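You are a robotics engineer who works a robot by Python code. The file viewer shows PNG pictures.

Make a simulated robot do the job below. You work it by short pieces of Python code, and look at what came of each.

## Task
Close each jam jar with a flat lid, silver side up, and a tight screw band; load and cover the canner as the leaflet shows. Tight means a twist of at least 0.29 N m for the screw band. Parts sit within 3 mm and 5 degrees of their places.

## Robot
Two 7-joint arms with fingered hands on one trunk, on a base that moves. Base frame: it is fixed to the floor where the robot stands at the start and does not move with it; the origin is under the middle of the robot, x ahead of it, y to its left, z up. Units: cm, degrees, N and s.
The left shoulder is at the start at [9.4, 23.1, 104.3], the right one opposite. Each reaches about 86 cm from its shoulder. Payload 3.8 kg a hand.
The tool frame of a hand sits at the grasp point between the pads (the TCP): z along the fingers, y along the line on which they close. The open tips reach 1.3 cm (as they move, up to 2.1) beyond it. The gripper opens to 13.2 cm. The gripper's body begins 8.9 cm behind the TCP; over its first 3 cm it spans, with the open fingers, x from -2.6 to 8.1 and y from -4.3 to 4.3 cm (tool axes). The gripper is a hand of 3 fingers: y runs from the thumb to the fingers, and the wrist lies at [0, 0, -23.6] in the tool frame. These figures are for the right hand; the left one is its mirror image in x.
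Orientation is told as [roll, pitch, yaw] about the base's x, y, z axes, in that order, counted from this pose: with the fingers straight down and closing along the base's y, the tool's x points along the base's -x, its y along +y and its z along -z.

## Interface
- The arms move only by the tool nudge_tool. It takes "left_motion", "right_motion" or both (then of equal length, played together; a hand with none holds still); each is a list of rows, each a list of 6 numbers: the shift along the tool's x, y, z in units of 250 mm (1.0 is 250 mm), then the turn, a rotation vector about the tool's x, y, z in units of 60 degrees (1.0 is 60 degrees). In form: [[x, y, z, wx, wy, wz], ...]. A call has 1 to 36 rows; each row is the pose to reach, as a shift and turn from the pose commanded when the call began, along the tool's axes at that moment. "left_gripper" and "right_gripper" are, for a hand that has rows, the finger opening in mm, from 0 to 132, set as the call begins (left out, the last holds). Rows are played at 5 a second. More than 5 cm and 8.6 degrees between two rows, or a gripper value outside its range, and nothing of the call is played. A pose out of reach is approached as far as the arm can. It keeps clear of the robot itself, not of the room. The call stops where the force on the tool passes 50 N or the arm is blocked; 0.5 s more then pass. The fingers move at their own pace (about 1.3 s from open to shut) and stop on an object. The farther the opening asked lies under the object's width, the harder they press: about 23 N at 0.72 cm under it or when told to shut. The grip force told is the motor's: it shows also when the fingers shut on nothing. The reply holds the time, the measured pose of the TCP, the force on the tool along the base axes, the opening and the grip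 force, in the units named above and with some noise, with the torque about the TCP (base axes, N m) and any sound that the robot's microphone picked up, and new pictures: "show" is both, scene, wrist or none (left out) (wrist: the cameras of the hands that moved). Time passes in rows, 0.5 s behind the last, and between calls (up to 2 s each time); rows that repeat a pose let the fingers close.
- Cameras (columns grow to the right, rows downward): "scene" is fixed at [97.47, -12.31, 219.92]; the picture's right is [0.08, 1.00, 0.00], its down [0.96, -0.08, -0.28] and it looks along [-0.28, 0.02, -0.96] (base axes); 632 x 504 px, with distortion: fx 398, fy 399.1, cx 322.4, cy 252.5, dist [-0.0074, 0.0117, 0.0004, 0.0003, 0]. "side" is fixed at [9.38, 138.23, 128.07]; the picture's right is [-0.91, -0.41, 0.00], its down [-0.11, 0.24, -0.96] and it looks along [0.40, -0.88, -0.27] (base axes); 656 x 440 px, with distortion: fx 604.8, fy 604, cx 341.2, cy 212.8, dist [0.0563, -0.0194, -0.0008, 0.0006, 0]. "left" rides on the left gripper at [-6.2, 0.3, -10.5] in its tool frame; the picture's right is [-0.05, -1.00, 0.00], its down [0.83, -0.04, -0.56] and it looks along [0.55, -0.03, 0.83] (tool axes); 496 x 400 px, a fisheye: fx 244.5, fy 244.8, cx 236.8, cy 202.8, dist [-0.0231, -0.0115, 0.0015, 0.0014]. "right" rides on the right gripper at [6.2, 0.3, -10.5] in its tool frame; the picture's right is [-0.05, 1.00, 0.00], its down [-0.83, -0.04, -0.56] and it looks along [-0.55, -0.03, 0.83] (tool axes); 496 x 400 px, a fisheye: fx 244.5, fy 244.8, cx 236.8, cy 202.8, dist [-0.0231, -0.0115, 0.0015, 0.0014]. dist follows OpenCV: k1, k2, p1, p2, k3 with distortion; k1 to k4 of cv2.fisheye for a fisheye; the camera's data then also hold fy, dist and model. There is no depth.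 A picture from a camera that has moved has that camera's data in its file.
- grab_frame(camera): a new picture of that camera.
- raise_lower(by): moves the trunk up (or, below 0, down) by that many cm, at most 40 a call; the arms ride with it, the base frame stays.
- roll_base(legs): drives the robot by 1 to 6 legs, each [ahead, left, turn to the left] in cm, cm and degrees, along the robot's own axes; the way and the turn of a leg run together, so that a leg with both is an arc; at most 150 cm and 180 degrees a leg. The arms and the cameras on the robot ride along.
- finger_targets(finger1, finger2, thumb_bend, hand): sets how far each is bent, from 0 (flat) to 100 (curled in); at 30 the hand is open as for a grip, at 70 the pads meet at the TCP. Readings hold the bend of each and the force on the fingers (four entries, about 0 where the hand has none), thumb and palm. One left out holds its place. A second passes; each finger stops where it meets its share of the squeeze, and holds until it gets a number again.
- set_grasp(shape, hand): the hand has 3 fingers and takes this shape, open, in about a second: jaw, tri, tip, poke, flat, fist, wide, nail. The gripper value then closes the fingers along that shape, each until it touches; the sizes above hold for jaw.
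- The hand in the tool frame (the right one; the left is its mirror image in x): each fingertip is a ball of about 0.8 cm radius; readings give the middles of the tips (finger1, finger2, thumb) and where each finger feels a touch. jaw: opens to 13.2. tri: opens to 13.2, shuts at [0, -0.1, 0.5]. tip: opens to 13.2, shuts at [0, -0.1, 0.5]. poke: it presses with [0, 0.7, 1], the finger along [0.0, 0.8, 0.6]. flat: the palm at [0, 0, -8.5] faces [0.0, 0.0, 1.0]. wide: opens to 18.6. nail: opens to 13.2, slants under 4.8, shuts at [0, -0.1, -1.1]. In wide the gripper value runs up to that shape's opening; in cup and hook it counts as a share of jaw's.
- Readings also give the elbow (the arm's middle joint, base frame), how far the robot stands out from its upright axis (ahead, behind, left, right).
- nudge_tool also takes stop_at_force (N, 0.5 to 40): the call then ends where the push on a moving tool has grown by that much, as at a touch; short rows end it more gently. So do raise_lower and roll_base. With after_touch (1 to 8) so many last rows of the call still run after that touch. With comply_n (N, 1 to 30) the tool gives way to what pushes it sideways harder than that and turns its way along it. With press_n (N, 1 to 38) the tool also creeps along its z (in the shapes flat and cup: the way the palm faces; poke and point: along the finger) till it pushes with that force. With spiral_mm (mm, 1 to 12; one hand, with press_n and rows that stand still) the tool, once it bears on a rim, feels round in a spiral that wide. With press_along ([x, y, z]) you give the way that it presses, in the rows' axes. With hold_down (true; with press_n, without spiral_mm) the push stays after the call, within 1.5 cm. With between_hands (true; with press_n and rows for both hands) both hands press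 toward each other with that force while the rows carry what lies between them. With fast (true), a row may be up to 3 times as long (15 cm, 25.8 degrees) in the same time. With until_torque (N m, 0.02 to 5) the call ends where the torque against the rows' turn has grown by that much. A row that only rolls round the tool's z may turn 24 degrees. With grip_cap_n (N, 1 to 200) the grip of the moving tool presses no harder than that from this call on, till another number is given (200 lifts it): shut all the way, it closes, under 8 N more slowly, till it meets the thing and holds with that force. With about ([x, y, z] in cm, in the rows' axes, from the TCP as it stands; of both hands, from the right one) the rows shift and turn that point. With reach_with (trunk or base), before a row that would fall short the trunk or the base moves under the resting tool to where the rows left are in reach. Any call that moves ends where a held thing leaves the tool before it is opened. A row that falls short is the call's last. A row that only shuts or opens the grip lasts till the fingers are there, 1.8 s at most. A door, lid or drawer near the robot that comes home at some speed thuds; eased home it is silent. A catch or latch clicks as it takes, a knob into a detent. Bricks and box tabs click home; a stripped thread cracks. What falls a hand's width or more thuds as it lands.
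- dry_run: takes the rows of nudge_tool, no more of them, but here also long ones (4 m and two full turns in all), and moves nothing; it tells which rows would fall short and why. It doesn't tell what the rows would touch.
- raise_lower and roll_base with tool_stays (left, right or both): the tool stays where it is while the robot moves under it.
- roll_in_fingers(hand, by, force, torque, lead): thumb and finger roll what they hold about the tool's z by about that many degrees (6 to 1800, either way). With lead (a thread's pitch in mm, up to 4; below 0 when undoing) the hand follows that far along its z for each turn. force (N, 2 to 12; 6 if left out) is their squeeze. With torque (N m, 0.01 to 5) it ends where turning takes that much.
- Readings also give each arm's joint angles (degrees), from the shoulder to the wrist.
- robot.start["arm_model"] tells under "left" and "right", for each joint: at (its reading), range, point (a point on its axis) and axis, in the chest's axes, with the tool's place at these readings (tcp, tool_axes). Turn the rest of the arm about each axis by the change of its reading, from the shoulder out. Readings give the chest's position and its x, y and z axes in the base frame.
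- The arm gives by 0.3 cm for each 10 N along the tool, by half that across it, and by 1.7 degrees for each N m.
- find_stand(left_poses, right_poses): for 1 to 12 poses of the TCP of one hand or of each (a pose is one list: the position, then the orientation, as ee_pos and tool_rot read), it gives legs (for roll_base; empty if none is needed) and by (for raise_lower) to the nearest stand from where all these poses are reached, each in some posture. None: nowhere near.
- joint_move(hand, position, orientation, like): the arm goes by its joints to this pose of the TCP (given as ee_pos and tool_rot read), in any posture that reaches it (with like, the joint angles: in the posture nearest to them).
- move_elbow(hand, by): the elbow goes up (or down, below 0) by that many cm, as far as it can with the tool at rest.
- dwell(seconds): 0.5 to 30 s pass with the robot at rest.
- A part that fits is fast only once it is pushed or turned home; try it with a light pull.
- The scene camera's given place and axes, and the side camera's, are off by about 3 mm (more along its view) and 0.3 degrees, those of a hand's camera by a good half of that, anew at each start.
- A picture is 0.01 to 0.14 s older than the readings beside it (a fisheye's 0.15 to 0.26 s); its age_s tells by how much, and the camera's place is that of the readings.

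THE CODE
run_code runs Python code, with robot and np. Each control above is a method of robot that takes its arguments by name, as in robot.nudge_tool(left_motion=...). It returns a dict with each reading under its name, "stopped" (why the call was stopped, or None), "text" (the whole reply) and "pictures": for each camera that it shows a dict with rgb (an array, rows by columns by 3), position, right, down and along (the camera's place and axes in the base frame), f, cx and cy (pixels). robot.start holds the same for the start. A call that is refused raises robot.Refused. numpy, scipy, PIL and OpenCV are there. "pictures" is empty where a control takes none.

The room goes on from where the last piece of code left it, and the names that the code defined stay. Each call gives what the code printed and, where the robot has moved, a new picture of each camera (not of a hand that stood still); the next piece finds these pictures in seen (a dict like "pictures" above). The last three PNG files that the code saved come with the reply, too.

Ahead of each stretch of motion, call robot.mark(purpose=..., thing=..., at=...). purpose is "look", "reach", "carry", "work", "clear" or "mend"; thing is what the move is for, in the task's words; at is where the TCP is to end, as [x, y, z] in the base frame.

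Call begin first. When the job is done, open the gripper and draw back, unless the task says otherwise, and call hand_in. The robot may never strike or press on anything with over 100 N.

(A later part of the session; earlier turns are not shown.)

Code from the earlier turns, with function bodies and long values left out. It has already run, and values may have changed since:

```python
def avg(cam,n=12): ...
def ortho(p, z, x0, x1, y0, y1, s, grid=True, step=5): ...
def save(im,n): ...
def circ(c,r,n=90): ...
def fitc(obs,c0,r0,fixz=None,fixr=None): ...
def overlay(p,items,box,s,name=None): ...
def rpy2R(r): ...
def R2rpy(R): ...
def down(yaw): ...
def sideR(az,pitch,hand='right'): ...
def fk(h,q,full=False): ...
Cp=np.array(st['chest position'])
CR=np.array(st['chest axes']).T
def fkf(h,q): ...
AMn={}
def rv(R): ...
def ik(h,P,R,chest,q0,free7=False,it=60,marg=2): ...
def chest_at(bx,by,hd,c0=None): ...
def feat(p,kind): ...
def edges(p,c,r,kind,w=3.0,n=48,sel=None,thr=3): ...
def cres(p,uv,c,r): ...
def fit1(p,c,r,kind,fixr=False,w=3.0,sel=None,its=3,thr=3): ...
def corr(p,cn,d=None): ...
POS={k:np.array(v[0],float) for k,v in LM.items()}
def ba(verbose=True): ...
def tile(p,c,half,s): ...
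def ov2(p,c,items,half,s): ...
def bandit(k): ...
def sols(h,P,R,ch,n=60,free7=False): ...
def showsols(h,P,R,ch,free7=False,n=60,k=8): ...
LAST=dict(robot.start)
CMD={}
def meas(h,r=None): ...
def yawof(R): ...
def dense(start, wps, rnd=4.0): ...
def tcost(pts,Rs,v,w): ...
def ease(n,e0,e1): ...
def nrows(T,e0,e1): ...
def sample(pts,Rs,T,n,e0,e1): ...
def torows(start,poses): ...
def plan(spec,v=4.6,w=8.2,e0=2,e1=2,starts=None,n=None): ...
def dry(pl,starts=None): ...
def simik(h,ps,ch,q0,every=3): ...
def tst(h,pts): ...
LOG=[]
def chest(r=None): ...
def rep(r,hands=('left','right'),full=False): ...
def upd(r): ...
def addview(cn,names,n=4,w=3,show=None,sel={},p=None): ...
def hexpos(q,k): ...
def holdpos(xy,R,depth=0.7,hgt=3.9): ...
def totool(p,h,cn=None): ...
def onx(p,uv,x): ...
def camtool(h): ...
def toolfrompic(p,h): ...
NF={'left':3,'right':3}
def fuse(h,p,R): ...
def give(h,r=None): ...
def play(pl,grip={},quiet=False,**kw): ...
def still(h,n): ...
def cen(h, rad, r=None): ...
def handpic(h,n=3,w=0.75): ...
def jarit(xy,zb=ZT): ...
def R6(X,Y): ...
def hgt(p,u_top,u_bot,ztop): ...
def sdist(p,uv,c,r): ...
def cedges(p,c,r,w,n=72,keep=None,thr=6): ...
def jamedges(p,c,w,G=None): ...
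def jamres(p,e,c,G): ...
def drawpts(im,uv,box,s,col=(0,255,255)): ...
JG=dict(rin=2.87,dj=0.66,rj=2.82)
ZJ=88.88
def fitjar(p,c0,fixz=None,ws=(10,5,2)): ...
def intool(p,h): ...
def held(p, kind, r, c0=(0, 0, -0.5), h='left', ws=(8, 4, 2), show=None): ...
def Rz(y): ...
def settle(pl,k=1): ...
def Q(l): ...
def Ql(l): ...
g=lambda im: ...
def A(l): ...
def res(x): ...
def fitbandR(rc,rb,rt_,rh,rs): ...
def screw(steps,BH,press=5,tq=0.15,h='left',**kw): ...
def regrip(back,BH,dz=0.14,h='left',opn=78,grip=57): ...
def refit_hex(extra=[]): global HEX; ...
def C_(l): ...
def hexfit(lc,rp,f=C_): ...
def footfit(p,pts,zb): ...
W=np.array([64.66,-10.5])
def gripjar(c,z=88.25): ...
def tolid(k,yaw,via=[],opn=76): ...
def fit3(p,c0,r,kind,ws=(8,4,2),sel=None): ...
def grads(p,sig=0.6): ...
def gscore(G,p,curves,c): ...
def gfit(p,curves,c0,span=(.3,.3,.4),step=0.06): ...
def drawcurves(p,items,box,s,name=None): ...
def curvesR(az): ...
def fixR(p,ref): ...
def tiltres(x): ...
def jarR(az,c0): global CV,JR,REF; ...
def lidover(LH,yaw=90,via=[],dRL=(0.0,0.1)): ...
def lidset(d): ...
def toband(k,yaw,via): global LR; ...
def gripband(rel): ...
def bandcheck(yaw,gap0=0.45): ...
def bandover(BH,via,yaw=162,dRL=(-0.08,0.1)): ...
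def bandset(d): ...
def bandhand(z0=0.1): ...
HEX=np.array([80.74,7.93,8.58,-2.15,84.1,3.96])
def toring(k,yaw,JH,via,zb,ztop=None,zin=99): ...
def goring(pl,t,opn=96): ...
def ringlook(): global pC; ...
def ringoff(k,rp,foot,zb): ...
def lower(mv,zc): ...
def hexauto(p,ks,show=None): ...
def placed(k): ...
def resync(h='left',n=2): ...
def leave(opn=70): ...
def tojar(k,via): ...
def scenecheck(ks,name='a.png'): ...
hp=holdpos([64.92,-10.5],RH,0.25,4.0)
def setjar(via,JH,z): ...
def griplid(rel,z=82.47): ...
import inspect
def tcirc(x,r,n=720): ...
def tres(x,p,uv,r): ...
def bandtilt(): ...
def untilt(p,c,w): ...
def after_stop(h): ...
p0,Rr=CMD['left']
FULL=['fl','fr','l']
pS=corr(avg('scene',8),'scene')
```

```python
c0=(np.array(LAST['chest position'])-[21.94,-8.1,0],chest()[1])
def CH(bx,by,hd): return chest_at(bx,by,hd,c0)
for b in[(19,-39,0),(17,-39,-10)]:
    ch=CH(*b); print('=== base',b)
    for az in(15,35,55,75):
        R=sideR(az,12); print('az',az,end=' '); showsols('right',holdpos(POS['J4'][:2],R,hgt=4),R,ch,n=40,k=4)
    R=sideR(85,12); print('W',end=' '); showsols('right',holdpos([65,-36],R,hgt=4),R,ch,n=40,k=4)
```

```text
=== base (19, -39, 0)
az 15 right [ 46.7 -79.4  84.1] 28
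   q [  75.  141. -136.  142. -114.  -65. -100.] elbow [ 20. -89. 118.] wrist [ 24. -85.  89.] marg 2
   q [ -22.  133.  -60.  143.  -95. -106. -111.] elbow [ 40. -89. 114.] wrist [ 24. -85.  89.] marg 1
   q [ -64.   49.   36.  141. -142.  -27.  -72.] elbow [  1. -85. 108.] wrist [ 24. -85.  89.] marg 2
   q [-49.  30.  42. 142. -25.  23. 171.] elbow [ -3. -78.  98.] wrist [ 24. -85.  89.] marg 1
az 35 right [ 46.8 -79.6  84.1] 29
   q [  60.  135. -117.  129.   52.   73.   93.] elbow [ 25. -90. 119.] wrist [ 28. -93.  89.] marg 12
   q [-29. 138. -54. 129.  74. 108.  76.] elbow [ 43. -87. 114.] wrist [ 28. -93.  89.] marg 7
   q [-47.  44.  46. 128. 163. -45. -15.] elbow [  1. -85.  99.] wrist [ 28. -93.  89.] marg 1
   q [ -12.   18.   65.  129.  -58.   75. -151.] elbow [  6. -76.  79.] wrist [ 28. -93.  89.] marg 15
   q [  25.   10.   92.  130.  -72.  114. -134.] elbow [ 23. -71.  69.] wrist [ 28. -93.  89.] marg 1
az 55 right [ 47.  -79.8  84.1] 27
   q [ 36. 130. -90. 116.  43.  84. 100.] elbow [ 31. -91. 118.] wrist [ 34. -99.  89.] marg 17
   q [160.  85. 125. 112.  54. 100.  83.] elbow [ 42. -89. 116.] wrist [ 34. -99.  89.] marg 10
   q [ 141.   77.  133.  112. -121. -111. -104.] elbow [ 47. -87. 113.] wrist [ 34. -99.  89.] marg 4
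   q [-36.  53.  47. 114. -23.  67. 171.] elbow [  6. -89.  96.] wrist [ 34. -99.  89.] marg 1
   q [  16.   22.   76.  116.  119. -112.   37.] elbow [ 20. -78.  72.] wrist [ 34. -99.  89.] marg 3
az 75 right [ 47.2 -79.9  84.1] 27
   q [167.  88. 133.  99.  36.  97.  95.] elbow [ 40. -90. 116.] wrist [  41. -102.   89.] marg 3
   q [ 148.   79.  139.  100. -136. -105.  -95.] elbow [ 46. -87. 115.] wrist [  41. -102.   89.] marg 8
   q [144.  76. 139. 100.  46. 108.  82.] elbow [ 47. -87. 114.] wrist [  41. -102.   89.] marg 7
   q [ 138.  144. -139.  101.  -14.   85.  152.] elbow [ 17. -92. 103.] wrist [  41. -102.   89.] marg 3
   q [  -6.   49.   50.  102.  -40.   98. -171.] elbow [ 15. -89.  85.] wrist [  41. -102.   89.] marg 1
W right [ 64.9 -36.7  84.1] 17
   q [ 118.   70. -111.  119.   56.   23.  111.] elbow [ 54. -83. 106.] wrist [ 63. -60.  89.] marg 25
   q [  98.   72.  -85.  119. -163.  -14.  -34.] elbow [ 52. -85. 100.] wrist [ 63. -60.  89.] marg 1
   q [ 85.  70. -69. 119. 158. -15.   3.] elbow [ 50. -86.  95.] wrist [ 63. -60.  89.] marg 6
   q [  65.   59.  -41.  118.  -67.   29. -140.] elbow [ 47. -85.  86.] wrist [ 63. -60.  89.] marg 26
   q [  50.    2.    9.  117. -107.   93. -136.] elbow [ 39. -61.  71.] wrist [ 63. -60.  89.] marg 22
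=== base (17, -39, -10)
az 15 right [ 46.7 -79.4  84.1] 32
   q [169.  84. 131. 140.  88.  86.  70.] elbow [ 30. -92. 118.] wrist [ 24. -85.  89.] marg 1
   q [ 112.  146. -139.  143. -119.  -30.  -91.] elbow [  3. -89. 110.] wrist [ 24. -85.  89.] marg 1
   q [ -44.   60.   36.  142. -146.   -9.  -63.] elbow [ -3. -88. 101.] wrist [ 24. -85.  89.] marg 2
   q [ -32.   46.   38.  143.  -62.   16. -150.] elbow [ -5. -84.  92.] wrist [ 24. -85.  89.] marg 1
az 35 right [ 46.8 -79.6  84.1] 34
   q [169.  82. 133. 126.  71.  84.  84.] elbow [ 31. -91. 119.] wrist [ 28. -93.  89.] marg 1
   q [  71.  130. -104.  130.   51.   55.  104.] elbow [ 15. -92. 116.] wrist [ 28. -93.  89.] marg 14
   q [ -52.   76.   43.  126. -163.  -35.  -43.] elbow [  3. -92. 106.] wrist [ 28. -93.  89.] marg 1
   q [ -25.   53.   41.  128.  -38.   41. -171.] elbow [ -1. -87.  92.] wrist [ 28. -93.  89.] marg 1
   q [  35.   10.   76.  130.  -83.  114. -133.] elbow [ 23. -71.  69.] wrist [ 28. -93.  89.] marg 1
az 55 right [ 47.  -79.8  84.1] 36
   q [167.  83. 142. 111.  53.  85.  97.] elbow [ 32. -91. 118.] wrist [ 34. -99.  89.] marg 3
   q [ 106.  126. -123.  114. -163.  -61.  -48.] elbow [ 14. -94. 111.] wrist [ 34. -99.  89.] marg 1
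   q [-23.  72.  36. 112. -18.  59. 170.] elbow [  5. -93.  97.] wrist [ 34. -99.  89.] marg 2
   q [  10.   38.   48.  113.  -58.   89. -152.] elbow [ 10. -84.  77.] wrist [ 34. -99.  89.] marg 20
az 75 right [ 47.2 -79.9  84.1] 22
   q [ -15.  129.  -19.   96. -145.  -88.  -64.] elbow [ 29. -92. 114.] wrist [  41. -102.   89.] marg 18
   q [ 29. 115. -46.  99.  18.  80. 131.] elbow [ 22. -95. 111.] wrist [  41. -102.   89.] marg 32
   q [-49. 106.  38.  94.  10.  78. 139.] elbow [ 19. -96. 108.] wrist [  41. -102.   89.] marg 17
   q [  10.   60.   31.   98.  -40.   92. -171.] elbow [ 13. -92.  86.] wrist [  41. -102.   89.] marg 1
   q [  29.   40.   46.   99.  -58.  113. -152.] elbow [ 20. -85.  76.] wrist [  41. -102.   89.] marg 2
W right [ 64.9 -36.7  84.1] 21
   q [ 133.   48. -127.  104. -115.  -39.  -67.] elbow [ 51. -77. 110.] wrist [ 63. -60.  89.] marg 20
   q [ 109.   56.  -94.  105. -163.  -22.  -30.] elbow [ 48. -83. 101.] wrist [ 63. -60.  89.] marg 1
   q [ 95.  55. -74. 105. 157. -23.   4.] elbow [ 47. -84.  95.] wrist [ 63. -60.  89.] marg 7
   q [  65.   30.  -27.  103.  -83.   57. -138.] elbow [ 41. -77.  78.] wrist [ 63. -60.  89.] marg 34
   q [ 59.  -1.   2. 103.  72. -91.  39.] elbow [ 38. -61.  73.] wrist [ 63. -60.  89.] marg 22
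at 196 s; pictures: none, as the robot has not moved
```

```python
B0=np.array([21.9,-8.1]); B1=np.array([20.5,-38.0]); dB=np.r_[B1-B0,0]
ch0=chest(); ch1=CH(*B1,0); W2=np.array([65.0,-35.8])
def simrun(h,start,wps,ch,q,every=3,**k):
    pl=plan({h:wps},starts={h:start},**k); q=simik(h,pl[h],ch,q,every); return pl[h][-1],q
for az4 in(35,45):
    R4=sideR(az4,12); g4=holdpos(POS['J4'][:2],R4,hgt=4.1); hov=g4+[0,0,9.5]-2*R4[:,2]
    print('--- az',az4,'to hover (before the roll)')
    p0=CMD['right'][0]
    s,q=simrun('right',CMD['right'],[(p0+[0,-3,8],None,6),(hov-dB,R4)],ch0,LAST['right_joint angles'])
    print('down'); s,q=simrun('right',(hov,R4),[(g4,R4)],ch1,q)
    RW=sideR(85,12); gw=holdpos(W2,RW,hgt=4.1)
    print('carry'); s,q=simrun('right',s,[(g4+[0,0,4],None,3),(gw+[0,0,4],RW,3),(gw,RW)],ch1,q)
```

```text
--- az 35 to hover (before the roll)
   0 [ 65. -11.  85.] q [ 65.  77. -47. 127. 142. -19.  17.] elbow [ 47. -60.  94.] e 0.00
   3 [ 62. -19.  92.] q [ 21.  96.   1. 140. 162. -14.  10.] elbow [ 36. -64. 102.] e 0.00
   5 [ 58. -27.  93.] q [-29.  82.  48. 142. 162. -23.   7.] elbow [ 24. -64. 102.] e 0.69
   6 [ 56. -31.  93.] q [-38.  72.  55. 142. 162. -30.   5.] elbow [ 18. -63. 102.] e 0.94
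   7 [ 54. -35.  93.] q [-44.  62.  59. 142. 162. -35.   4.] elbow [ 12. -61. 102.] e 0.66
   9 [ 51. -43.  94.] q [-49.  46.  65. 138. 162. -47.   4.] elbow [  4. -55. 102.] e 0.00
   12 [ 47. -51.  94.] q [-50.  36.  68. 129. 162. -57.   5.] elbow [  1. -50. 101.] e 0.00
down
   0 [ 45. -81.  93.] q [-49.  36.  66. 129. 161. -56.   4.] elbow [ -0. -81. 100.] e 0.00
   3 [ 47. -80.  85.] q [-42.  36.  52. 127. 153. -53.  -3.] elbow [  1. -81.  96.] e 0.00
   4 [ 47. -80.  84.] q [-41.  36.  50. 126. 152. -52.  -4.] elbow [  1. -81.  95.] e 0.00
carry
   0 [ 47. -80.  86.] q [-42.  37.  53. 126. 153. -54.  -2.] elbow [  1. -82.  96.] e 0.00
   3 [ 51. -70.  88.] q [-39.  49.  51. 137. 152. -44.   3.] elbow [  6. -87.  97.] e 0.00
   6 [ 56. -58.  88.] q [-28.  78.  37. 142. 162. -23.  -4.] elbow [ 20. -94. 100.] e 0.02
   9 [ 61. -46.  88.] q [ 48.  91. -32. 138. 160. -12.   4.] elbow [ 39. -93.  99.] e 0.00
   12 [ 65. -36.  86.] q [ 82.  73. -63. 123. 148. -15.  14.] elbow [ 50. -86.  96.] e 0.00
   13 [ 65. -36.  84.] q [ 79.  71. -63. 122. 147. -15.  12.] elbow [ 50. -86.  94.] e 0.00
--- az 45 to hover (before the roll)
   0 [ 65. -11.  85.] q [ 65.  77. -47. 127. 142. -20.  17.] elbow [ 47. -59.  94.] e 0.00
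   3 [ 62. -19.  92.] q [ 24.  95.  -1. 138. 162. -18.  10.] elbow [ 37. -64. 102.] e 0.01
   6 [ 57. -31.  93.] q [-31.  71.  52. 140. 155. -36.  12.] elbow [ 18. -63. 100.] e 0.01
   9 [ 51. -43.  94.] q [-40.  49.  65. 132. 157. -57.  10.] elbow [  7. -57.  98.] e 0.00
   12 [ 47. -51.  94.] q [-43.  42.  69. 122. 160. -68.   7.] elbow [  4. -54.  98.] e 0.00
down
   0 [ 46. -81.  93.] q [-42.  42.  67. 122. 159. -67.   6.] elbow [  3. -84.  98.] e 0.00
   3 [ 47. -80.  85.] q [-36.  41.  53. 120. 151. -64.  -0.] elbow [  4. -84.  94.] e 0.00
   4 [ 47. -80.  84.] q [-35.  40.  52. 120. 150. -64.  -1.] elbow [  4. -84.  93.] e 0.00
carry
   0 [ 47. -80.  86.] q [-36.  42.  54. 120. 152. -65.  -0.] elbow [  4. -84.  94.] e 0.00
   3 [ 51. -70.  88.] q [-33.  51.  51. 132. 150. -53.   6.] elbow [  8. -88.  95.] e 0.00
   6 [ 56. -58.  88.] q [-17.  73.  33. 139. 146. -33.  12.] elbow [ 21. -94.  96.] e 0.01
   9 [ 61. -46.  88.] q [ 44.  88. -26. 136. 147. -17.  16.] elbow [ 39. -93.  97.] e 0.00
   12 [ 65. -37.  86.] q [ 76.  70. -56. 123. 134. -18.  26.] elbow [ 50. -86.  93.] e 0.00
   13 [ 65. -36.  84.] q [ 74.  69. -56. 122. 133. -18.  24.] elbow [ 49. -86.  92.] e 0.00
at 196 s; pictures: none, as the robot has not moved
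```

```python
R4=sideR(55,12); g4=holdpos(POS['J4'][:2],R4,hgt=4.1); hov=g4+[0,0,9.0]-1.5*R4[:,2]
p0=CMD['right'][0]; pL0=CMD['left'][0]
spec={'right':[(p0+[0,-3,8],None,6),([60,-30,93],sideR(76,12),10),(hov-dB,R4)],
      'left':[([pL0[0],pL0[1],97.8],0,3),([66,16.3,97],None,4),([58.5,16.3,93],125)]}
pl=plan(spec); print(len(pl['left'])); print(dry(pl))
q=simik('right',pl['right'],ch0,LAST['right_joint angles'],3); ql=simik('left',pl['left'],ch0,LAST['left_joint angles'],4)
for p,R in pl['left']: print(p.round(1),round(yawof(R)),end=' | ')
```

```text
19
every row is in reach
left fingertips at the last pose, as now bent (base frame): [[56.1, 19.9, 92.5], [54.4, 18.2, 92.5], [61.8, 13.2, 92.6]]
right fingertips at the last pose, as now bent (base frame): [[52.8, -53.8, 94.7], [52.5, -54.2, 92.3], [43.3, -47.6, 93.5]]
   0 [ 65. -11.  85.] q [ 64.  76. -47. 126. 142. -21.  16.] elbow [ 47. -59.  93.] e 0.00
   3 [ 64. -15.  91.] q [ 58.  88. -34. 131. 152. -23.  17.] elbow [ 43. -62.  99.] e 0.00
   6 [ 62. -23.  93.] q [ 12.  92.  13. 130. 162. -35.   8.] elbow [ 34. -64. 100.] e 0.00
   9 [ 59. -31.  93.] q [-14.  79.  41. 128. 157. -49.  12.] elbow [ 25. -64.  98.] e 0.00
   12 [ 55. -39.  93.] q [-25.  64.  55. 127. 155. -60.  13.] elbow [ 16. -62.  96.] e 0.00
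   15 [ 50. -46.  93.] q [-32.  52.  64. 121. 156. -71.  11.] elbow [ 10. -59.  95.] e 0.00
   18 [ 48. -51.  94.] q [-35.  47.  67. 115. 157. -78.   9.] elbow [  8. -57.  96.] e 0.02
   0 [81. 17. 92.] q [ 133.   70.  -87.   81.  -73.   94. -127.] elbow [ 57.  33. 113.] e 0.00
   4 [77. 16. 98.] q [ 139.   75.  -87.   89.  -69.   99. -102.] elbow [ 54.  35. 115.] e 0.00
   8 [71. 16. 97.] q [143.  82. -89. 104. -65.  97. -62.] elbow [ 51.  38. 116.] e 0.00
   12 [65. 16. 96.] q [147.  89. -91. 117. -63.  95. -23.] elbow [ 48.  40. 116.] e 0.00
   16 [60. 16. 94.] q [149.  95. -93. 130. -62.  91.  15.] elbow [ 45.  42. 115.] e 0.00
   18 [58. 16. 93.] q [149.  96. -94. 133. -63.  90.  25.] elbow [ 44.  42. 115.] e 0.00
[81.1 16.5 92.1] -77 | [81.1 16.5 95.1] -77 | [79.7 16.5 97.4] -72 | [78.3 16.5 97.6] -64 | [76.8 16.5 97.6] -56 | [75.3 16.4 97.5] -48 | [73.8 16.4 97.4] -40 | [72.4 16.4 97.3] -32 | [70.9 16.4 97.3] -24 | [69.4 16.4 97.2] -16 | [68.  16.3 97. ] -8 | [66.5 16.3 96.7] 0 | [65.1 16.3 96.3] 8 | [63.7 16.3 95.7] 16 | [62.4 16.3 95.1] 24 | [61.1 16.3 94.4] 32 | [59.8 16.3 93.7] 40 | [58.9 16.3 93.2] 46 | [58.5 16.3 93. ] 48 |
at 196 s; pictures: scene, side
```

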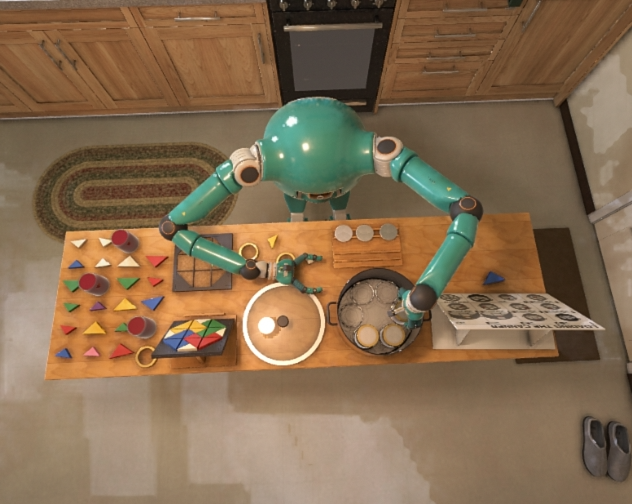

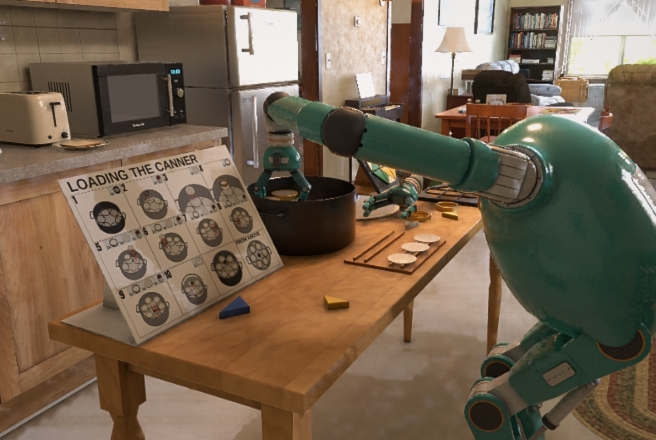

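```python
robot.mark(purpose='reach',thing='jam jar',at=[float(x) for x in g4])
r=play(pl)
bx,by,hd=LAST['robot x, y, heading']; print(bx,by,hd)
assert not r['stopped']
before={h:meas(h) for h in CMD}; cmd_before=dict(CMD)
r=robot.roll_base(legs=[[float(dB[0]),float(dB[1]),0]],tool_stays='left'); upd(r)
print(r['stopped'],r['robot x, y, heading'],r['chest position']); rep(r)
```

```text
t 200.0 stopped: None
  R [ 47.72 -51.22  93.73] [1.2, 78.0, -123.5] err [ 0.16 -0.12  0.22] [-0.1 -0.2  0.3] F [0.7, -0.4, 0.1] T [0.0, 0.02, -0.01]
    open 9.53 grip 0.0 ff [0.1, 0.1] [0.0, 0.0] tips [[1.2, 5.65, 0.49], [-1.1, 5.59, 0.54], [0.01, -5.69, 0.35]] q [-23, 44, 71, 115, 148, -84, 21] elb [10, -56, 89]
  L [58.51 16.14 92.92] [0.3, 0.0, 48.5] err [ 0.01 -0.16 -0.08] [0.1 0.1 0.3] F [0.2, 0.7, 0.6] T [0.0, -0.01, 0.01]
    open 6.98 grip 0.0 ff [0.0, 0.1] [0.0, 0.0] tips [[-1.22, 4.19, 0.47], [1.2, 4.37, 0.53], [-0.04, -4.42, 0.42]] q [147, 96, -91, 133, -62, 91, 26] elb [44, 42, 115]
   * left joints allow a turn about the tool's z of : [200.0, -150.0]
   * right joints allow a turn about the tool's z of : [170.0, -220.0]
21.94 -7.8 0.3
None [20.75, -38.55, 0.2] [25.77, -38.34, 102.05]
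t 206.5 stopped: None
  L [58.12 16.01 92.91] [0.3, -0.1, 48.8] err [-0.38 -0.25 -0.07] [0.1 0.1 0.5] F [-0.6, 0.0, 0.1] T [0.01, 0.03, -0.02]
    open 6.98 grip 0.1 ff [0.1, 0.0] [0.1, 0.0] tips [[-1.22, 4.19, 0.47], [1.2, 4.37, 0.53], [-0.04, -4.42, 0.42]] q [144, 123, -98, 101, -78, 104, -34] elb [30, 17, 109]
  R [ 46.77 -81.22  93.68] [1.2, 77.9, -123.3] err [ -0.81 -30.1    0.14] [-0.2 -0.1  0.5] F [-1.3, 0.6, -0.4] T [-0.02, -0.02, 0.0]
    open 9.53 grip 0.0 ff [0.0, 0.0] [0.0, 0.0] tips [[1.2, 5.65, 0.49], [-1.1, 5.59, 0.54], [0.01, -5.69, 0.35]] q [-22, 44, 70, 115, 148, -84, 21] elb [9, -86, 90]
at 207 s; pictures: scene, right, left, side
```

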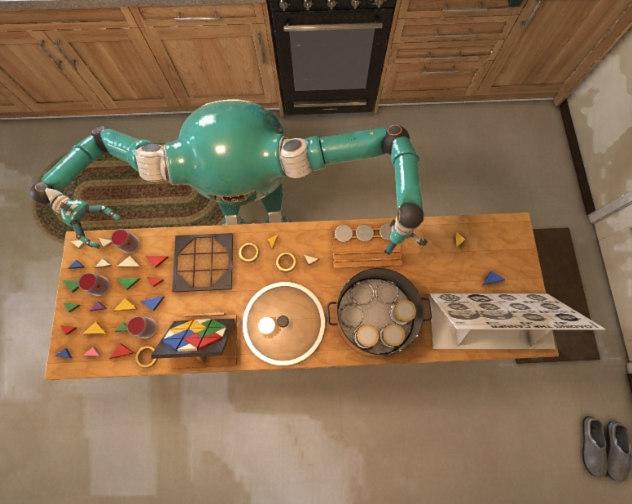

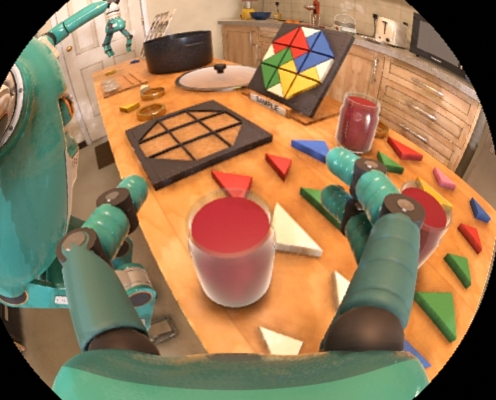

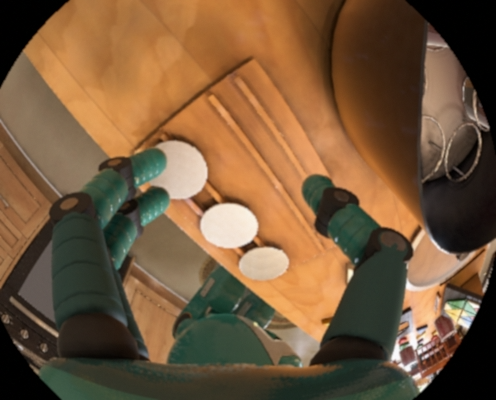

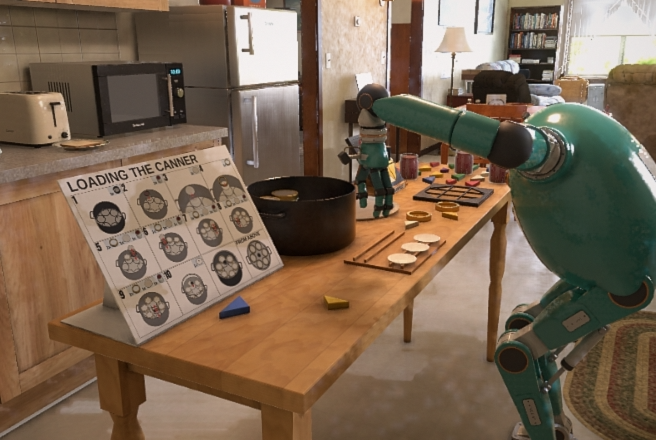

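```python
for h in CMD: CMD[h]=meas(h); NF[h]=1
print([np.round(toolfrompic(robot.grab_frame(camera='right')['pictures']['right'],'right')[0],2).tolist() for i in range(3)] )
pR=handpic('right',n=4,w=0.5); a=corr(pR,'right'); print(ZJ,JG)
f=fitjar(a,np.r_[POS['J4'][:2],ZJ]); print('J4',f); f2=fitjar(a,np.r_[POS['J4'][:2],ZJ],fixz=ZJ); print(f2)
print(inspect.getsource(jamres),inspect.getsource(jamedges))
cvj=[(0,3.2,0,360,1),(0,2.87,0,360,1)]
im=drawcurves(a,[(cvj,f[0],(0,255,0))],(170,170,300,320),6,'b.png')
scenecheck(FULL)
```

```text
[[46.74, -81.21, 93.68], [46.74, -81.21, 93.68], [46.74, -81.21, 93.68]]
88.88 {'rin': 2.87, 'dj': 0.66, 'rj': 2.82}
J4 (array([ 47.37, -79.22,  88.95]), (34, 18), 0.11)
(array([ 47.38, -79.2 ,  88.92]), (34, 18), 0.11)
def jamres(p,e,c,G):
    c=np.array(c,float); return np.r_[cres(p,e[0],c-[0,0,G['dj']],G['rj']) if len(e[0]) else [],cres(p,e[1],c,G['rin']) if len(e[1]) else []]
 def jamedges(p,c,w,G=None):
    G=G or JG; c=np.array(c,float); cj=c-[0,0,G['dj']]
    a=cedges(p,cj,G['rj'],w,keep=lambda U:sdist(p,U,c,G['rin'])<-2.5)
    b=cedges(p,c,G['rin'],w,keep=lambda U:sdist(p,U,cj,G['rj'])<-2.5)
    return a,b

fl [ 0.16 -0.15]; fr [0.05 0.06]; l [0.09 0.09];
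at 207 s; pictures: b.png, a.png
```

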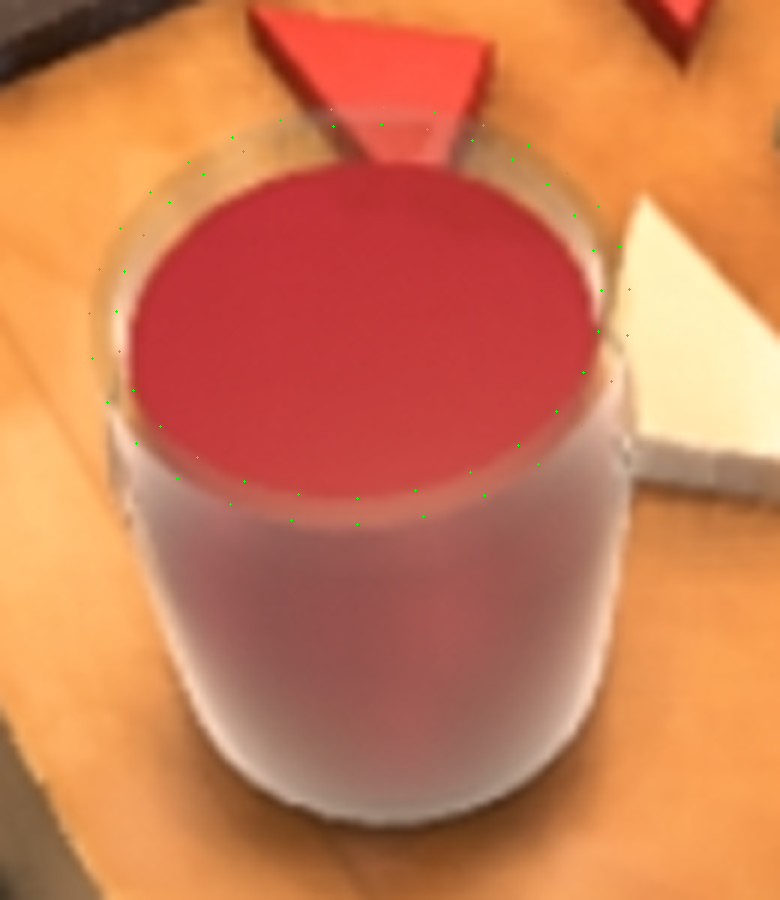

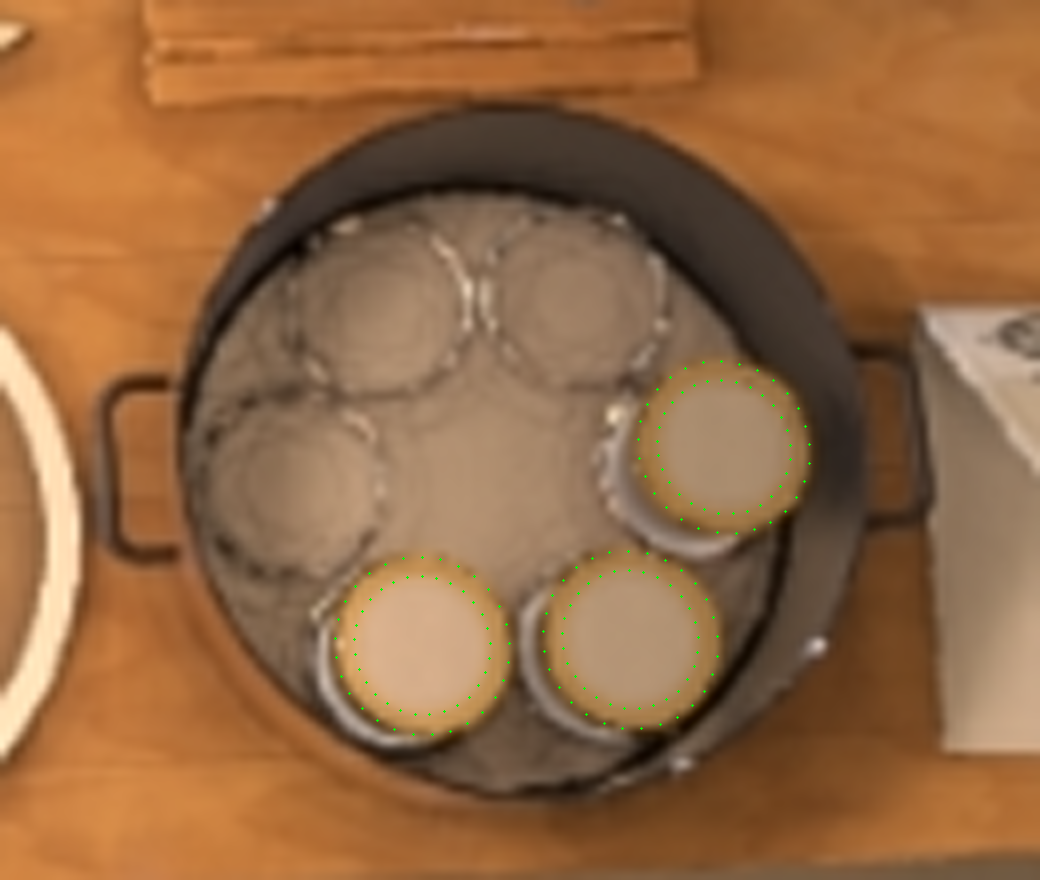

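```python
print(hp,W,HEX)
J=f[0]; R4=sideR(55,12); g4=holdpos(J[:2],R4,depth=0.25,hgt=4.05)
c=POS['n2']; p0=CMD['right'][0]
robot.mark(purpose='reach',thing='jam jar',at=[float(x) for x in g4])
pl=settle(plan({'right':[(g4+[0,0,3.5]-0.3*R4[:,2],R4,3),(g4,R4)],'left':[([c[0]+.6,c[1],89],None,3.5),([c[0],c[1],84.5],down(68))]},v=3.2,e0=2,e1=2))
d=dry(pl); print(d,len(pl['left'])); assert d.startswith('every')
r=play(pl,grip={'left':76,'right':96})
p=handpic('left'); fl=fit3(corr(p,'left'),c,3.27,'lid'); rel=fl[0]-p['tool'][0]; print('lid',fl,rel)
pR=handpic('right',n=4); a=corr(pR,'right'); f=fitjar(a,J); P_,R_=pR['tool']; print('jar',f,'in tool',R_.T@(np.r_[f[0][:2],P_[2]]-P_))
```

```text
[ 64.9  -10.74  84.  ] [ 64.66 -10.5 ] [80.74  7.93  8.58 -2.15 84.1   3.96]
every row is in reach
left fingertips at the last pose, as now bent (base frame): [[47.2, 19.0, 84.0], [46.2, 16.8, 84.0], [54.7, 14.7, 84.1]]
right fingertips at the last pose, as now bent (base frame): [[52.3, -82.1, 85.1], [52.0, -82.5, 82.8], [42.9, -75.9, 84.0]] 7
t 208.2 stopped: None
  R [ 47.41 -79.46  83.96] [-0.4, 78.0, -125.4] err [ 0.18 -0.04 -0.09] [ 0.   0.1 -0. ] F [0.2, 0.0, 1.1] T [0.0, -0.03, 0.0]
    open 9.53 grip 0.0 ff [0.1, 0.0] [0.1, 0.1] tips [[1.2, 5.65, 0.49], [-1.1, 5.59, 0.54], [0.01, -5.69, 0.35]] q [-18, 36, 57, 115, 138, -83, 12] elb [9, -84, 85]
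  L [50.8  16.29 84.29] [0.2, 0.1, 68.1] err [ 0.2  -0.02 -0.21] [-0.   0.2  0.1] F [0.0, 0.0, -0.6] T [-0.03, -0.01, 0.02]
    open 7.52 grip 0.1 ff [0.0, 0.1] [0.0, 0.0] tips [[-1.19, 4.59, 0.55], [1.21, 4.68, 0.51], [0.02, -4.67, 0.38]] q [134, 138, -102, 116, -82, 92, -18] elb [21, 15, 107]
   * left joints allow a turn about the tool's z of : [150.0, -190.0]
   * right joints allow a turn about the tool's z of : [190.0, -210.0]
lid (array([50.84, 16.21, 81.86]), 72, 0.1) [ 0.14 -0.06 -2.56]
jar (array([ 47.45, -79.27,  89.  ]), (34, 20), 0.2) in tool [0.05 0.   0.21]
at 208 s; pictures: scene, right, left, side
```

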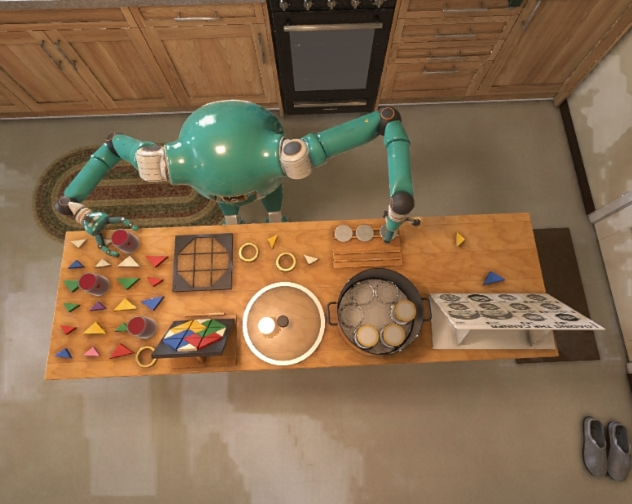

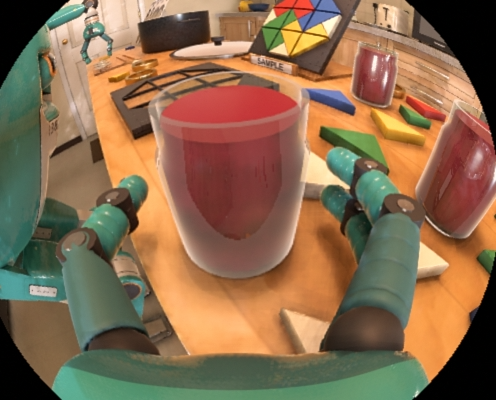

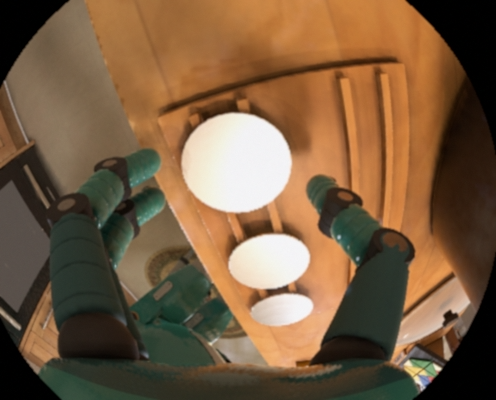

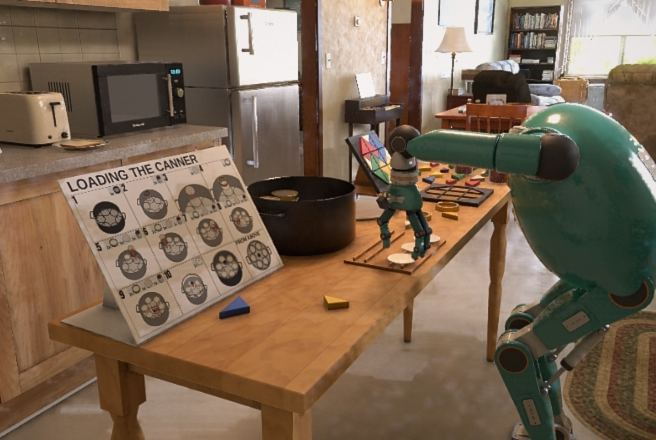

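```python
def griplid2(rel,z=82.47,right=None):
    p0,Rr=CMD['left']; t=p0+rel-Rz(yawof(Rr))@np.array([-0.03,0.02,0]); t[2]=z
    pl=settle(plan({'left':[(t,Rr)]},v=1.2,e0=0,e1=2)); gr={}
    if right: pl['right']=still('right',len(pl['left'])); gr={'right':right}
    r=play(pl,grip=gr,quiet=True)
    p=handpic('left',w=1.0); f=held(p,'lid',3.27)[0]; print('down',LAST['left_ee_pos'],LAST['left_finger forces'],'lid at',f)
    if not(-0.68<f[2]<-0.47) or np.linalg.norm(f[:2])>0.22:
        t=CMD['left'][0]+Rz(yawof(Rr))@(f-[-0.03,0.02,-0.56]); r=play({'left':[(t,Rr)]},quiet=True); print('adjusted')
    r=play({'left':still('left',1)},grip={'left':54},grip_cap_n=4); rep(r,('right',))
    p=handpic('left',w=1.0); f=held(p,'lid',3.27,show='a.png'); print('lid in hand',f); return f[0]
robot.mark(purpose='reach',thing='flat lid',at=[50.8,16.2,82.45])
LH=griplid2(rel,right=57)
pR=handpic('right',n=4); a=corr(pR,'right'); f=fitjar(a,J); P_,R_=pR['tool']; JT=R_.T@(f[0]-P_); print('jar',f,'top in tool',JT)
last=None
for l in LOG:
    if 'right_elbow' in l:
        k=(tuple(np.round(l['right_ee_pos'])),tuple(np.round(np.array(l['right_elbow'])/2)))
        if k!=last: print(l['time_s'],np.round(l['right_ee_pos']),np.round(l['right_elbow']),np.round(l['right_joint angles']),l['robot x, y, heading'])
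        last=k
```

```text
down [50.74, 16.31, 82.58] [0.0, 0.0, 0.0, 0.0, 0.0, 0.0] lid at [-0.05 -0.07 -0.65]
t 210.7 stopped: None
  L [50.75 16.3  82.62] [0.3, 0.1, 68.0] err [-0.08  0.02  0.12] [ 0.   0.3 -0. ] F [1.3, -1.0, 0.2] T [-0.01, 0.03, -0.02]
    open 5.93 grip 3.5 ff [1.4, 1.6] [3.1, 0.1] tips [[-1.19, 3.8, 0.51], [1.2, 3.81, 0.52], [-0.01, -3.77, 0.47]] q [133, 138, -105, 116, -83, 88, -18] elb [21, 16, 107]
   * left_mean force : [-0.18, -0.04, 0.33]
   * left_touch : [[-0.89, 3.27, 0.66], [1.05, 3.08, 0.74], [-0.11, -3.2, 0.65]]
   * right_mean force : [1.57, -0.82, -0.16]
   * right_touch : [[1.11, 3.23, 0.46], [-1.13, 3.26, 0.34], [0.05, -3.7, 0.44]]
   * left joints allow a turn about the tool's z of : [150.0, -190.0]
t 210.7 stopped: None
  R [ 47.45 -79.49  83.96] [-0.6, 78.0, -125.6] err [ 0.08 -0.02 -0.02] [ 0.1  0.1 -0. ] F [1.7, 0.2, 1.3] T [0.05, -0.04, -0.01]
    open 6.32 grip 19.2 ff [10.2, 9.6] [18.0, 0.0] tips [[1.18, 3.79, 0.58], [-1.19, 3.83, 0.45], [-0.01, -4.16, 0.39]] q [-18, 36, 57, 115, 138, -83, 12] elb [9, -84, 85]
   * left_mean force : [-0.18, -0.04, 0.33]
   * left_touch : [[-0.89, 3.27, 0.66], [1.05, 3.08, 0.74], [-0.11, -3.2, 0.65]]
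   * right_mean force : [1.57, -0.82, -0.16]
   * right_touch : [[1.11, 3.23, 0.46], [-1.13, 3.26, 0.34], [0.05, -3.7, 0.44]]
   * left joints allow a turn about the tool's z of : [150.0, -190.0]
lid in hand (array([-0.04, -0.  , -0.68]), 50, 0.11)
jar (array([ 47.33, -79.26,  89.02]), (35, 20), 0.19) top in tool [ 4.94 -0.18 -0.93]
2.1 [ 58. -16. 109.] [ 58. -42. 118.] [ 142.   55.  -53.  105.  126. -115.    5.] [21.9, -7.78, 0.3]
6.0 [ 65. -11.  86.] [ 48. -59.  99.] [ 78.  81. -58. 127. 142. -21.  22.] [21.94, -7.8, 0.3]
7.3 [ 65. -11.  84.] [ 49. -59.  97.] [ 77.  79. -62. 125. 142. -19.  17.] [21.94, -7.8, 0.3]
8.8 [ 65. -11.  84.] [ 49. -59.  97.] [ 77.  79. -62. 125. 142. -19.  17.] [21.94, -7.8, 0.3]
12.7 [ 65. -11.  84.] [ 49. -59.  98.] [ 76.  78. -62. 125. 142. -19.  17.] [21.94, -7.8, 0.3]
18.4 [ 65. -11.  84.] [ 47. -59.  92.] [ 63.  73. -48. 123. 141. -23.  14.] [21.94, -7.8, 0.3]
62.3 [ 65. -11.  84.] [ 47. -59.  93.] [ 64.  75. -48. 125. 140. -21.  15.] [21.94, -7.8, 0.3]
63.9 [ 65. -11.  84.] [ 47. -59.  92.] [ 64.  74. -48. 124. 141. -22.  15.] [21.94, -7.8, 0.3]
69.8 [ 65. -11.  84.] [ 47. -59.  92.] [ 64.  74. -48. 124. 141. -22.  15.] [21.94, -7.8, 0.3]
101.4 [ 65. -11.  84.] [ 47. -59.  92.] [ 64.  74. -48. 124. 141. -22.  15.] [21.94, -7.8, 0.3]
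125.2 [ 65. -11.  83.] [ 47. -59.  93.] [ 64.  74. -48. 125. 140. -20.  15.] [21.94, -7.8, 0.3]
127.5 [ 65. -11.  83.] [ 47. -59.  92.] [ 64.  74. -48. 124. 141. -21.  15.] [21.94, -7.8, 0.3]
130.9 [ 65. -11.  83.] [ 47. -59.  92.] [ 64.  74. -48. 124. 141. -21.  15.] [21.94, -7.8, 0.3]
134.3 [ 65. -11.  83.] [ 47. -59.  92.] [ 64.  74. -48. 124. 141. -21.  15.] [21.94, -7.8, 0.3]
141.8 [ 65. -11.  83.] [ 47. -59.  92.] [ 64.  75. -48. 125. 141. -21.  15.] [21.94, -7.8, 0.3]
148.7 [ 65. -11.  84.] [ 47. -59.  92.] [ 64.  75. -47. 124. 141. -23.  16.] [21.94, -7.8, 0.3]
162.5 [ 65. -11.  84.] [ 47. -59.  93.] [ 64.  75. -47. 124. 141. -23.  16.] [21.94, -7.8, 0.3]
168.4 [ 65. -11.  84.] [ 47. -59.  93.] [ 64.  75. -47. 124. 141. -23.  15.] [21.94, -7.8, 0.3]
183.9 [ 65. -11.  84.] [ 47. -59.  93.] [ 64.  75. -48. 125. 141. -21.  16.] [21.94, -7.8, 0.3]
185.2 [ 65. -11.  84.] [ 47. -59.  93.] [ 64.  75. -48. 125. 141. -21.  16.] [21.94, -7.8, 0.3]
186.8 [ 65. -11.  84.] [ 47. -59.  93.] [ 64.  75. -48. 124. 141. -22.  16.] [21.94, -7.8, 0.3]
200.0 [ 48. -51.  94.] [ 10. -56.  89.] [-23.  44.  71. 115. 148. -84.  21.] [21.94, -7.8, 0.3]
206.5 [ 47. -81.  94.] [  9. -86.  90.] [-22.  44.  70. 115. 148. -84.  21.] [20.75, -38.55, 0.2]
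208.2 [ 47. -79.  84.] [  9. -84.  85.] [-18.  36.  57. 115. 138. -83.  12.] [20.75, -38.55, 0.2]
at 211 s; pictures: scene, right, left, side, a.png
```

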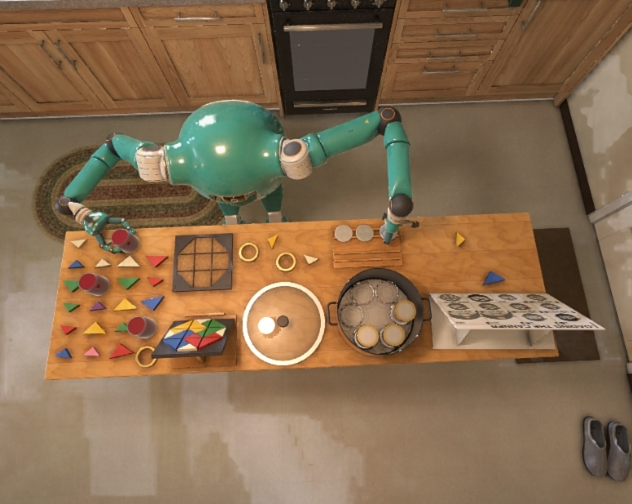

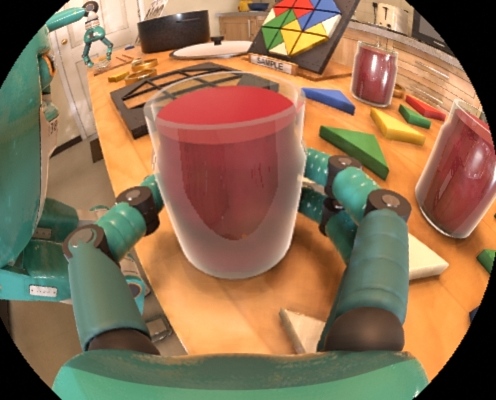

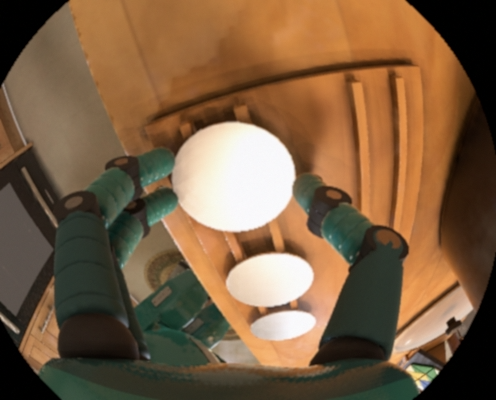

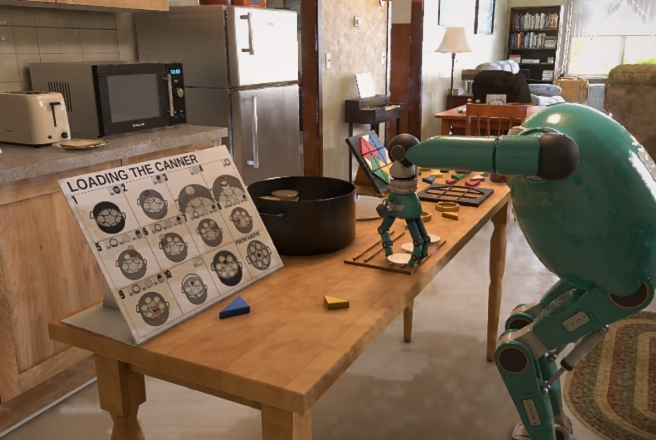

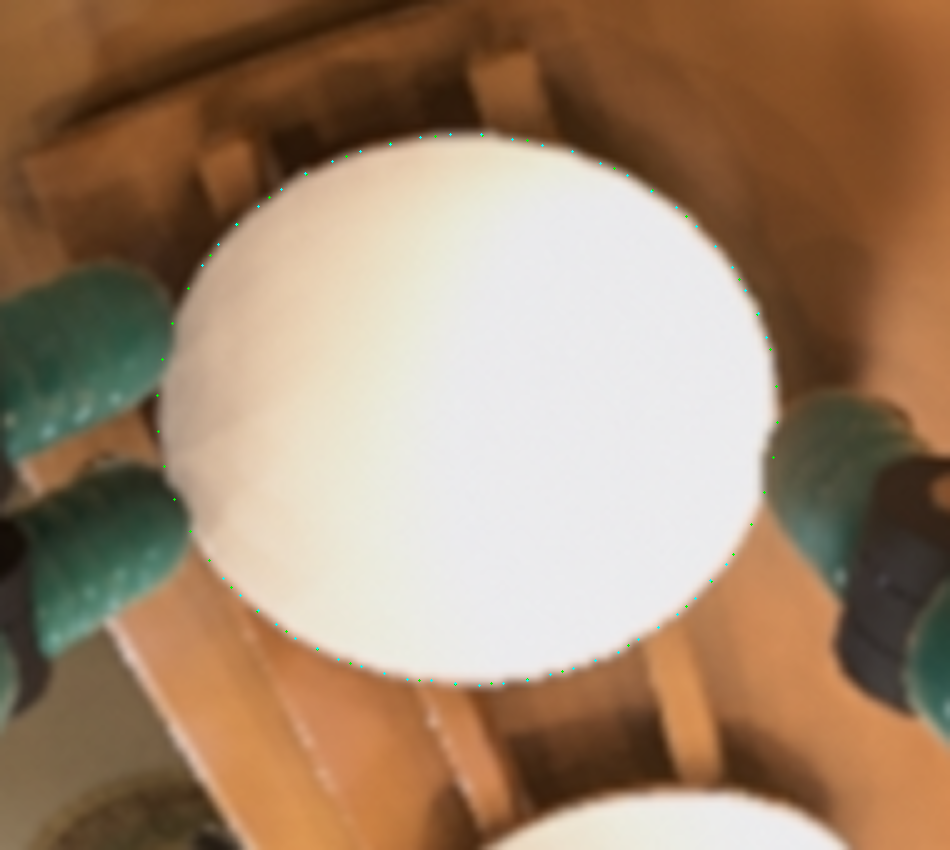

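```python
RW=sideR(85,12); zg=83.97
def tcp_for(xy,R,JT,z):
    o=R@JT; return np.r_[np.array(xy)-o[:2],z]
gw=tcp_for(W2,RW,JT,zg); print(gw)
p0=CMD['right'][0]; pL0=CMD['left'][0]
robot.mark(purpose='carry',thing='jam jar',at=[float(x) for x in gw])
pl=plan({'right':[(p0+[0,0,5.5],None,4),([60,-60,90],sideR(72,12),10),(gw+[0,-0.5,4.5],RW)],
         'left':[([pL0[0],pL0[1],88],None,4),([59.5,-1,93],None,8),([62.5,-19,94.5],down(90))]},v=3.6,e0=3,e1=2)
d=dry(pl); print(d,len(pl['left'])); assert d.startswith('every')
q=simik('right',pl['right'],chest(),LAST['right_joint angles'],3)
r=play(pl)
print(held(handpic('left',w=1.0),'lid',3.27))
```

```text
[ 65.17 -35.93  83.97]
every row is in reach
left fingertips at the last pose, as now bent (base frame): [[58.7, -17.8, 94.1], [58.8, -20.2, 94.1], [66.3, -19.0, 94.2]]
right fingertips at the last pose, as now bent (base frame): [[68.9, -36.0, 89.6], [68.9, -36.5, 87.3], [60.9, -35.7, 88.5]] 17
   0 [ 47. -79.  85.] q [-18.  37.  58. 115. 139. -83.  13.] elbow [  9. -84.  85.] e 0.02
   3 [ 50. -75.  90.] q [-17.  44.  59. 122. 142. -77.  21.] elbow [ 11. -87.  87.] e 0.00
   6 [ 56. -67.  90.] q [ -7.  54.  45. 129. 136. -64.  27.] elbow [ 18. -90.  87.] e 0.00
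   9 [ 60. -57.  90.] q [ 10.  66.  23. 131. 130. -49.  33.] elbow [ 28. -92.  88.] e 0.00
   12 [ 63. -47.  89.] q [ 38.  71.  -9. 131. 121. -35.  41.] elbow [ 39. -91.  89.] e 0.00
   15 [ 65. -38.  89.] q [ 62.  63. -32. 125. 108. -32.  52.] elbow [ 48. -86.  88.] e 0.00
   16 [ 65. -36.  88.] q [ 64.  61. -34. 124. 106. -32.  53.] elbow [ 49. -85.  87.] e 0.00
t 211.7 stopped: stopped in row 3 (left hand): the held thing left the tool; the commanded pose is now the measured one
  R [ 47.29 -79.48  85.74] [1.3, 78.2, -122.9] err [-17.88 -43.05  -2.73] [  0.1  -0.3 -29.2] F [-0.1, 0.7, -4.5] T [0.02, -0.02, -0.02]
    open 6.32 grip 18.3 ff [9.6, 9.0] [18.7, 0.0] tips [[1.23, 3.69, 0.5], [-1.19, 3.83, 0.45], [0.03, -4.33, 0.46]] q [-18, 38, 59, 115, 140, -83, 14] elb [9, -84, 85]
  L [50.63 16.33 84.13] [0.0, 0.0, 69.0] err [-11.87  35.33 -10.37] [ -0.  -0. -21.] F [-0.3, -0.8, -0.5] T [0.02, 0.0, 0.04]
    open 5.42 grip 0.1 ff [0.1, 0.0] [0.0, 0.0] tips [[-1.2, 3.51, 0.52], [1.23, 3.55, 0.46], [0.0, -3.64, 0.39]] q [134, 139, -103, 116, -82, 91, -17] elb [21, 16, 107]
   * right_touch : [[1.15, 3.13, 0.55], [-1.17, 3.33, 0.35], [0.04, -3.62, 0.45]]
   * left joints allow a turn about the tool's z of : [150.0, -190.0]
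   * right joints allow a turn about the tool's z of : [180.0, -210.0]
(array([ 0.28, -0.22, -0.93]), 22, 0.25)
at 212 s; pictures: scene, right, left, side
```

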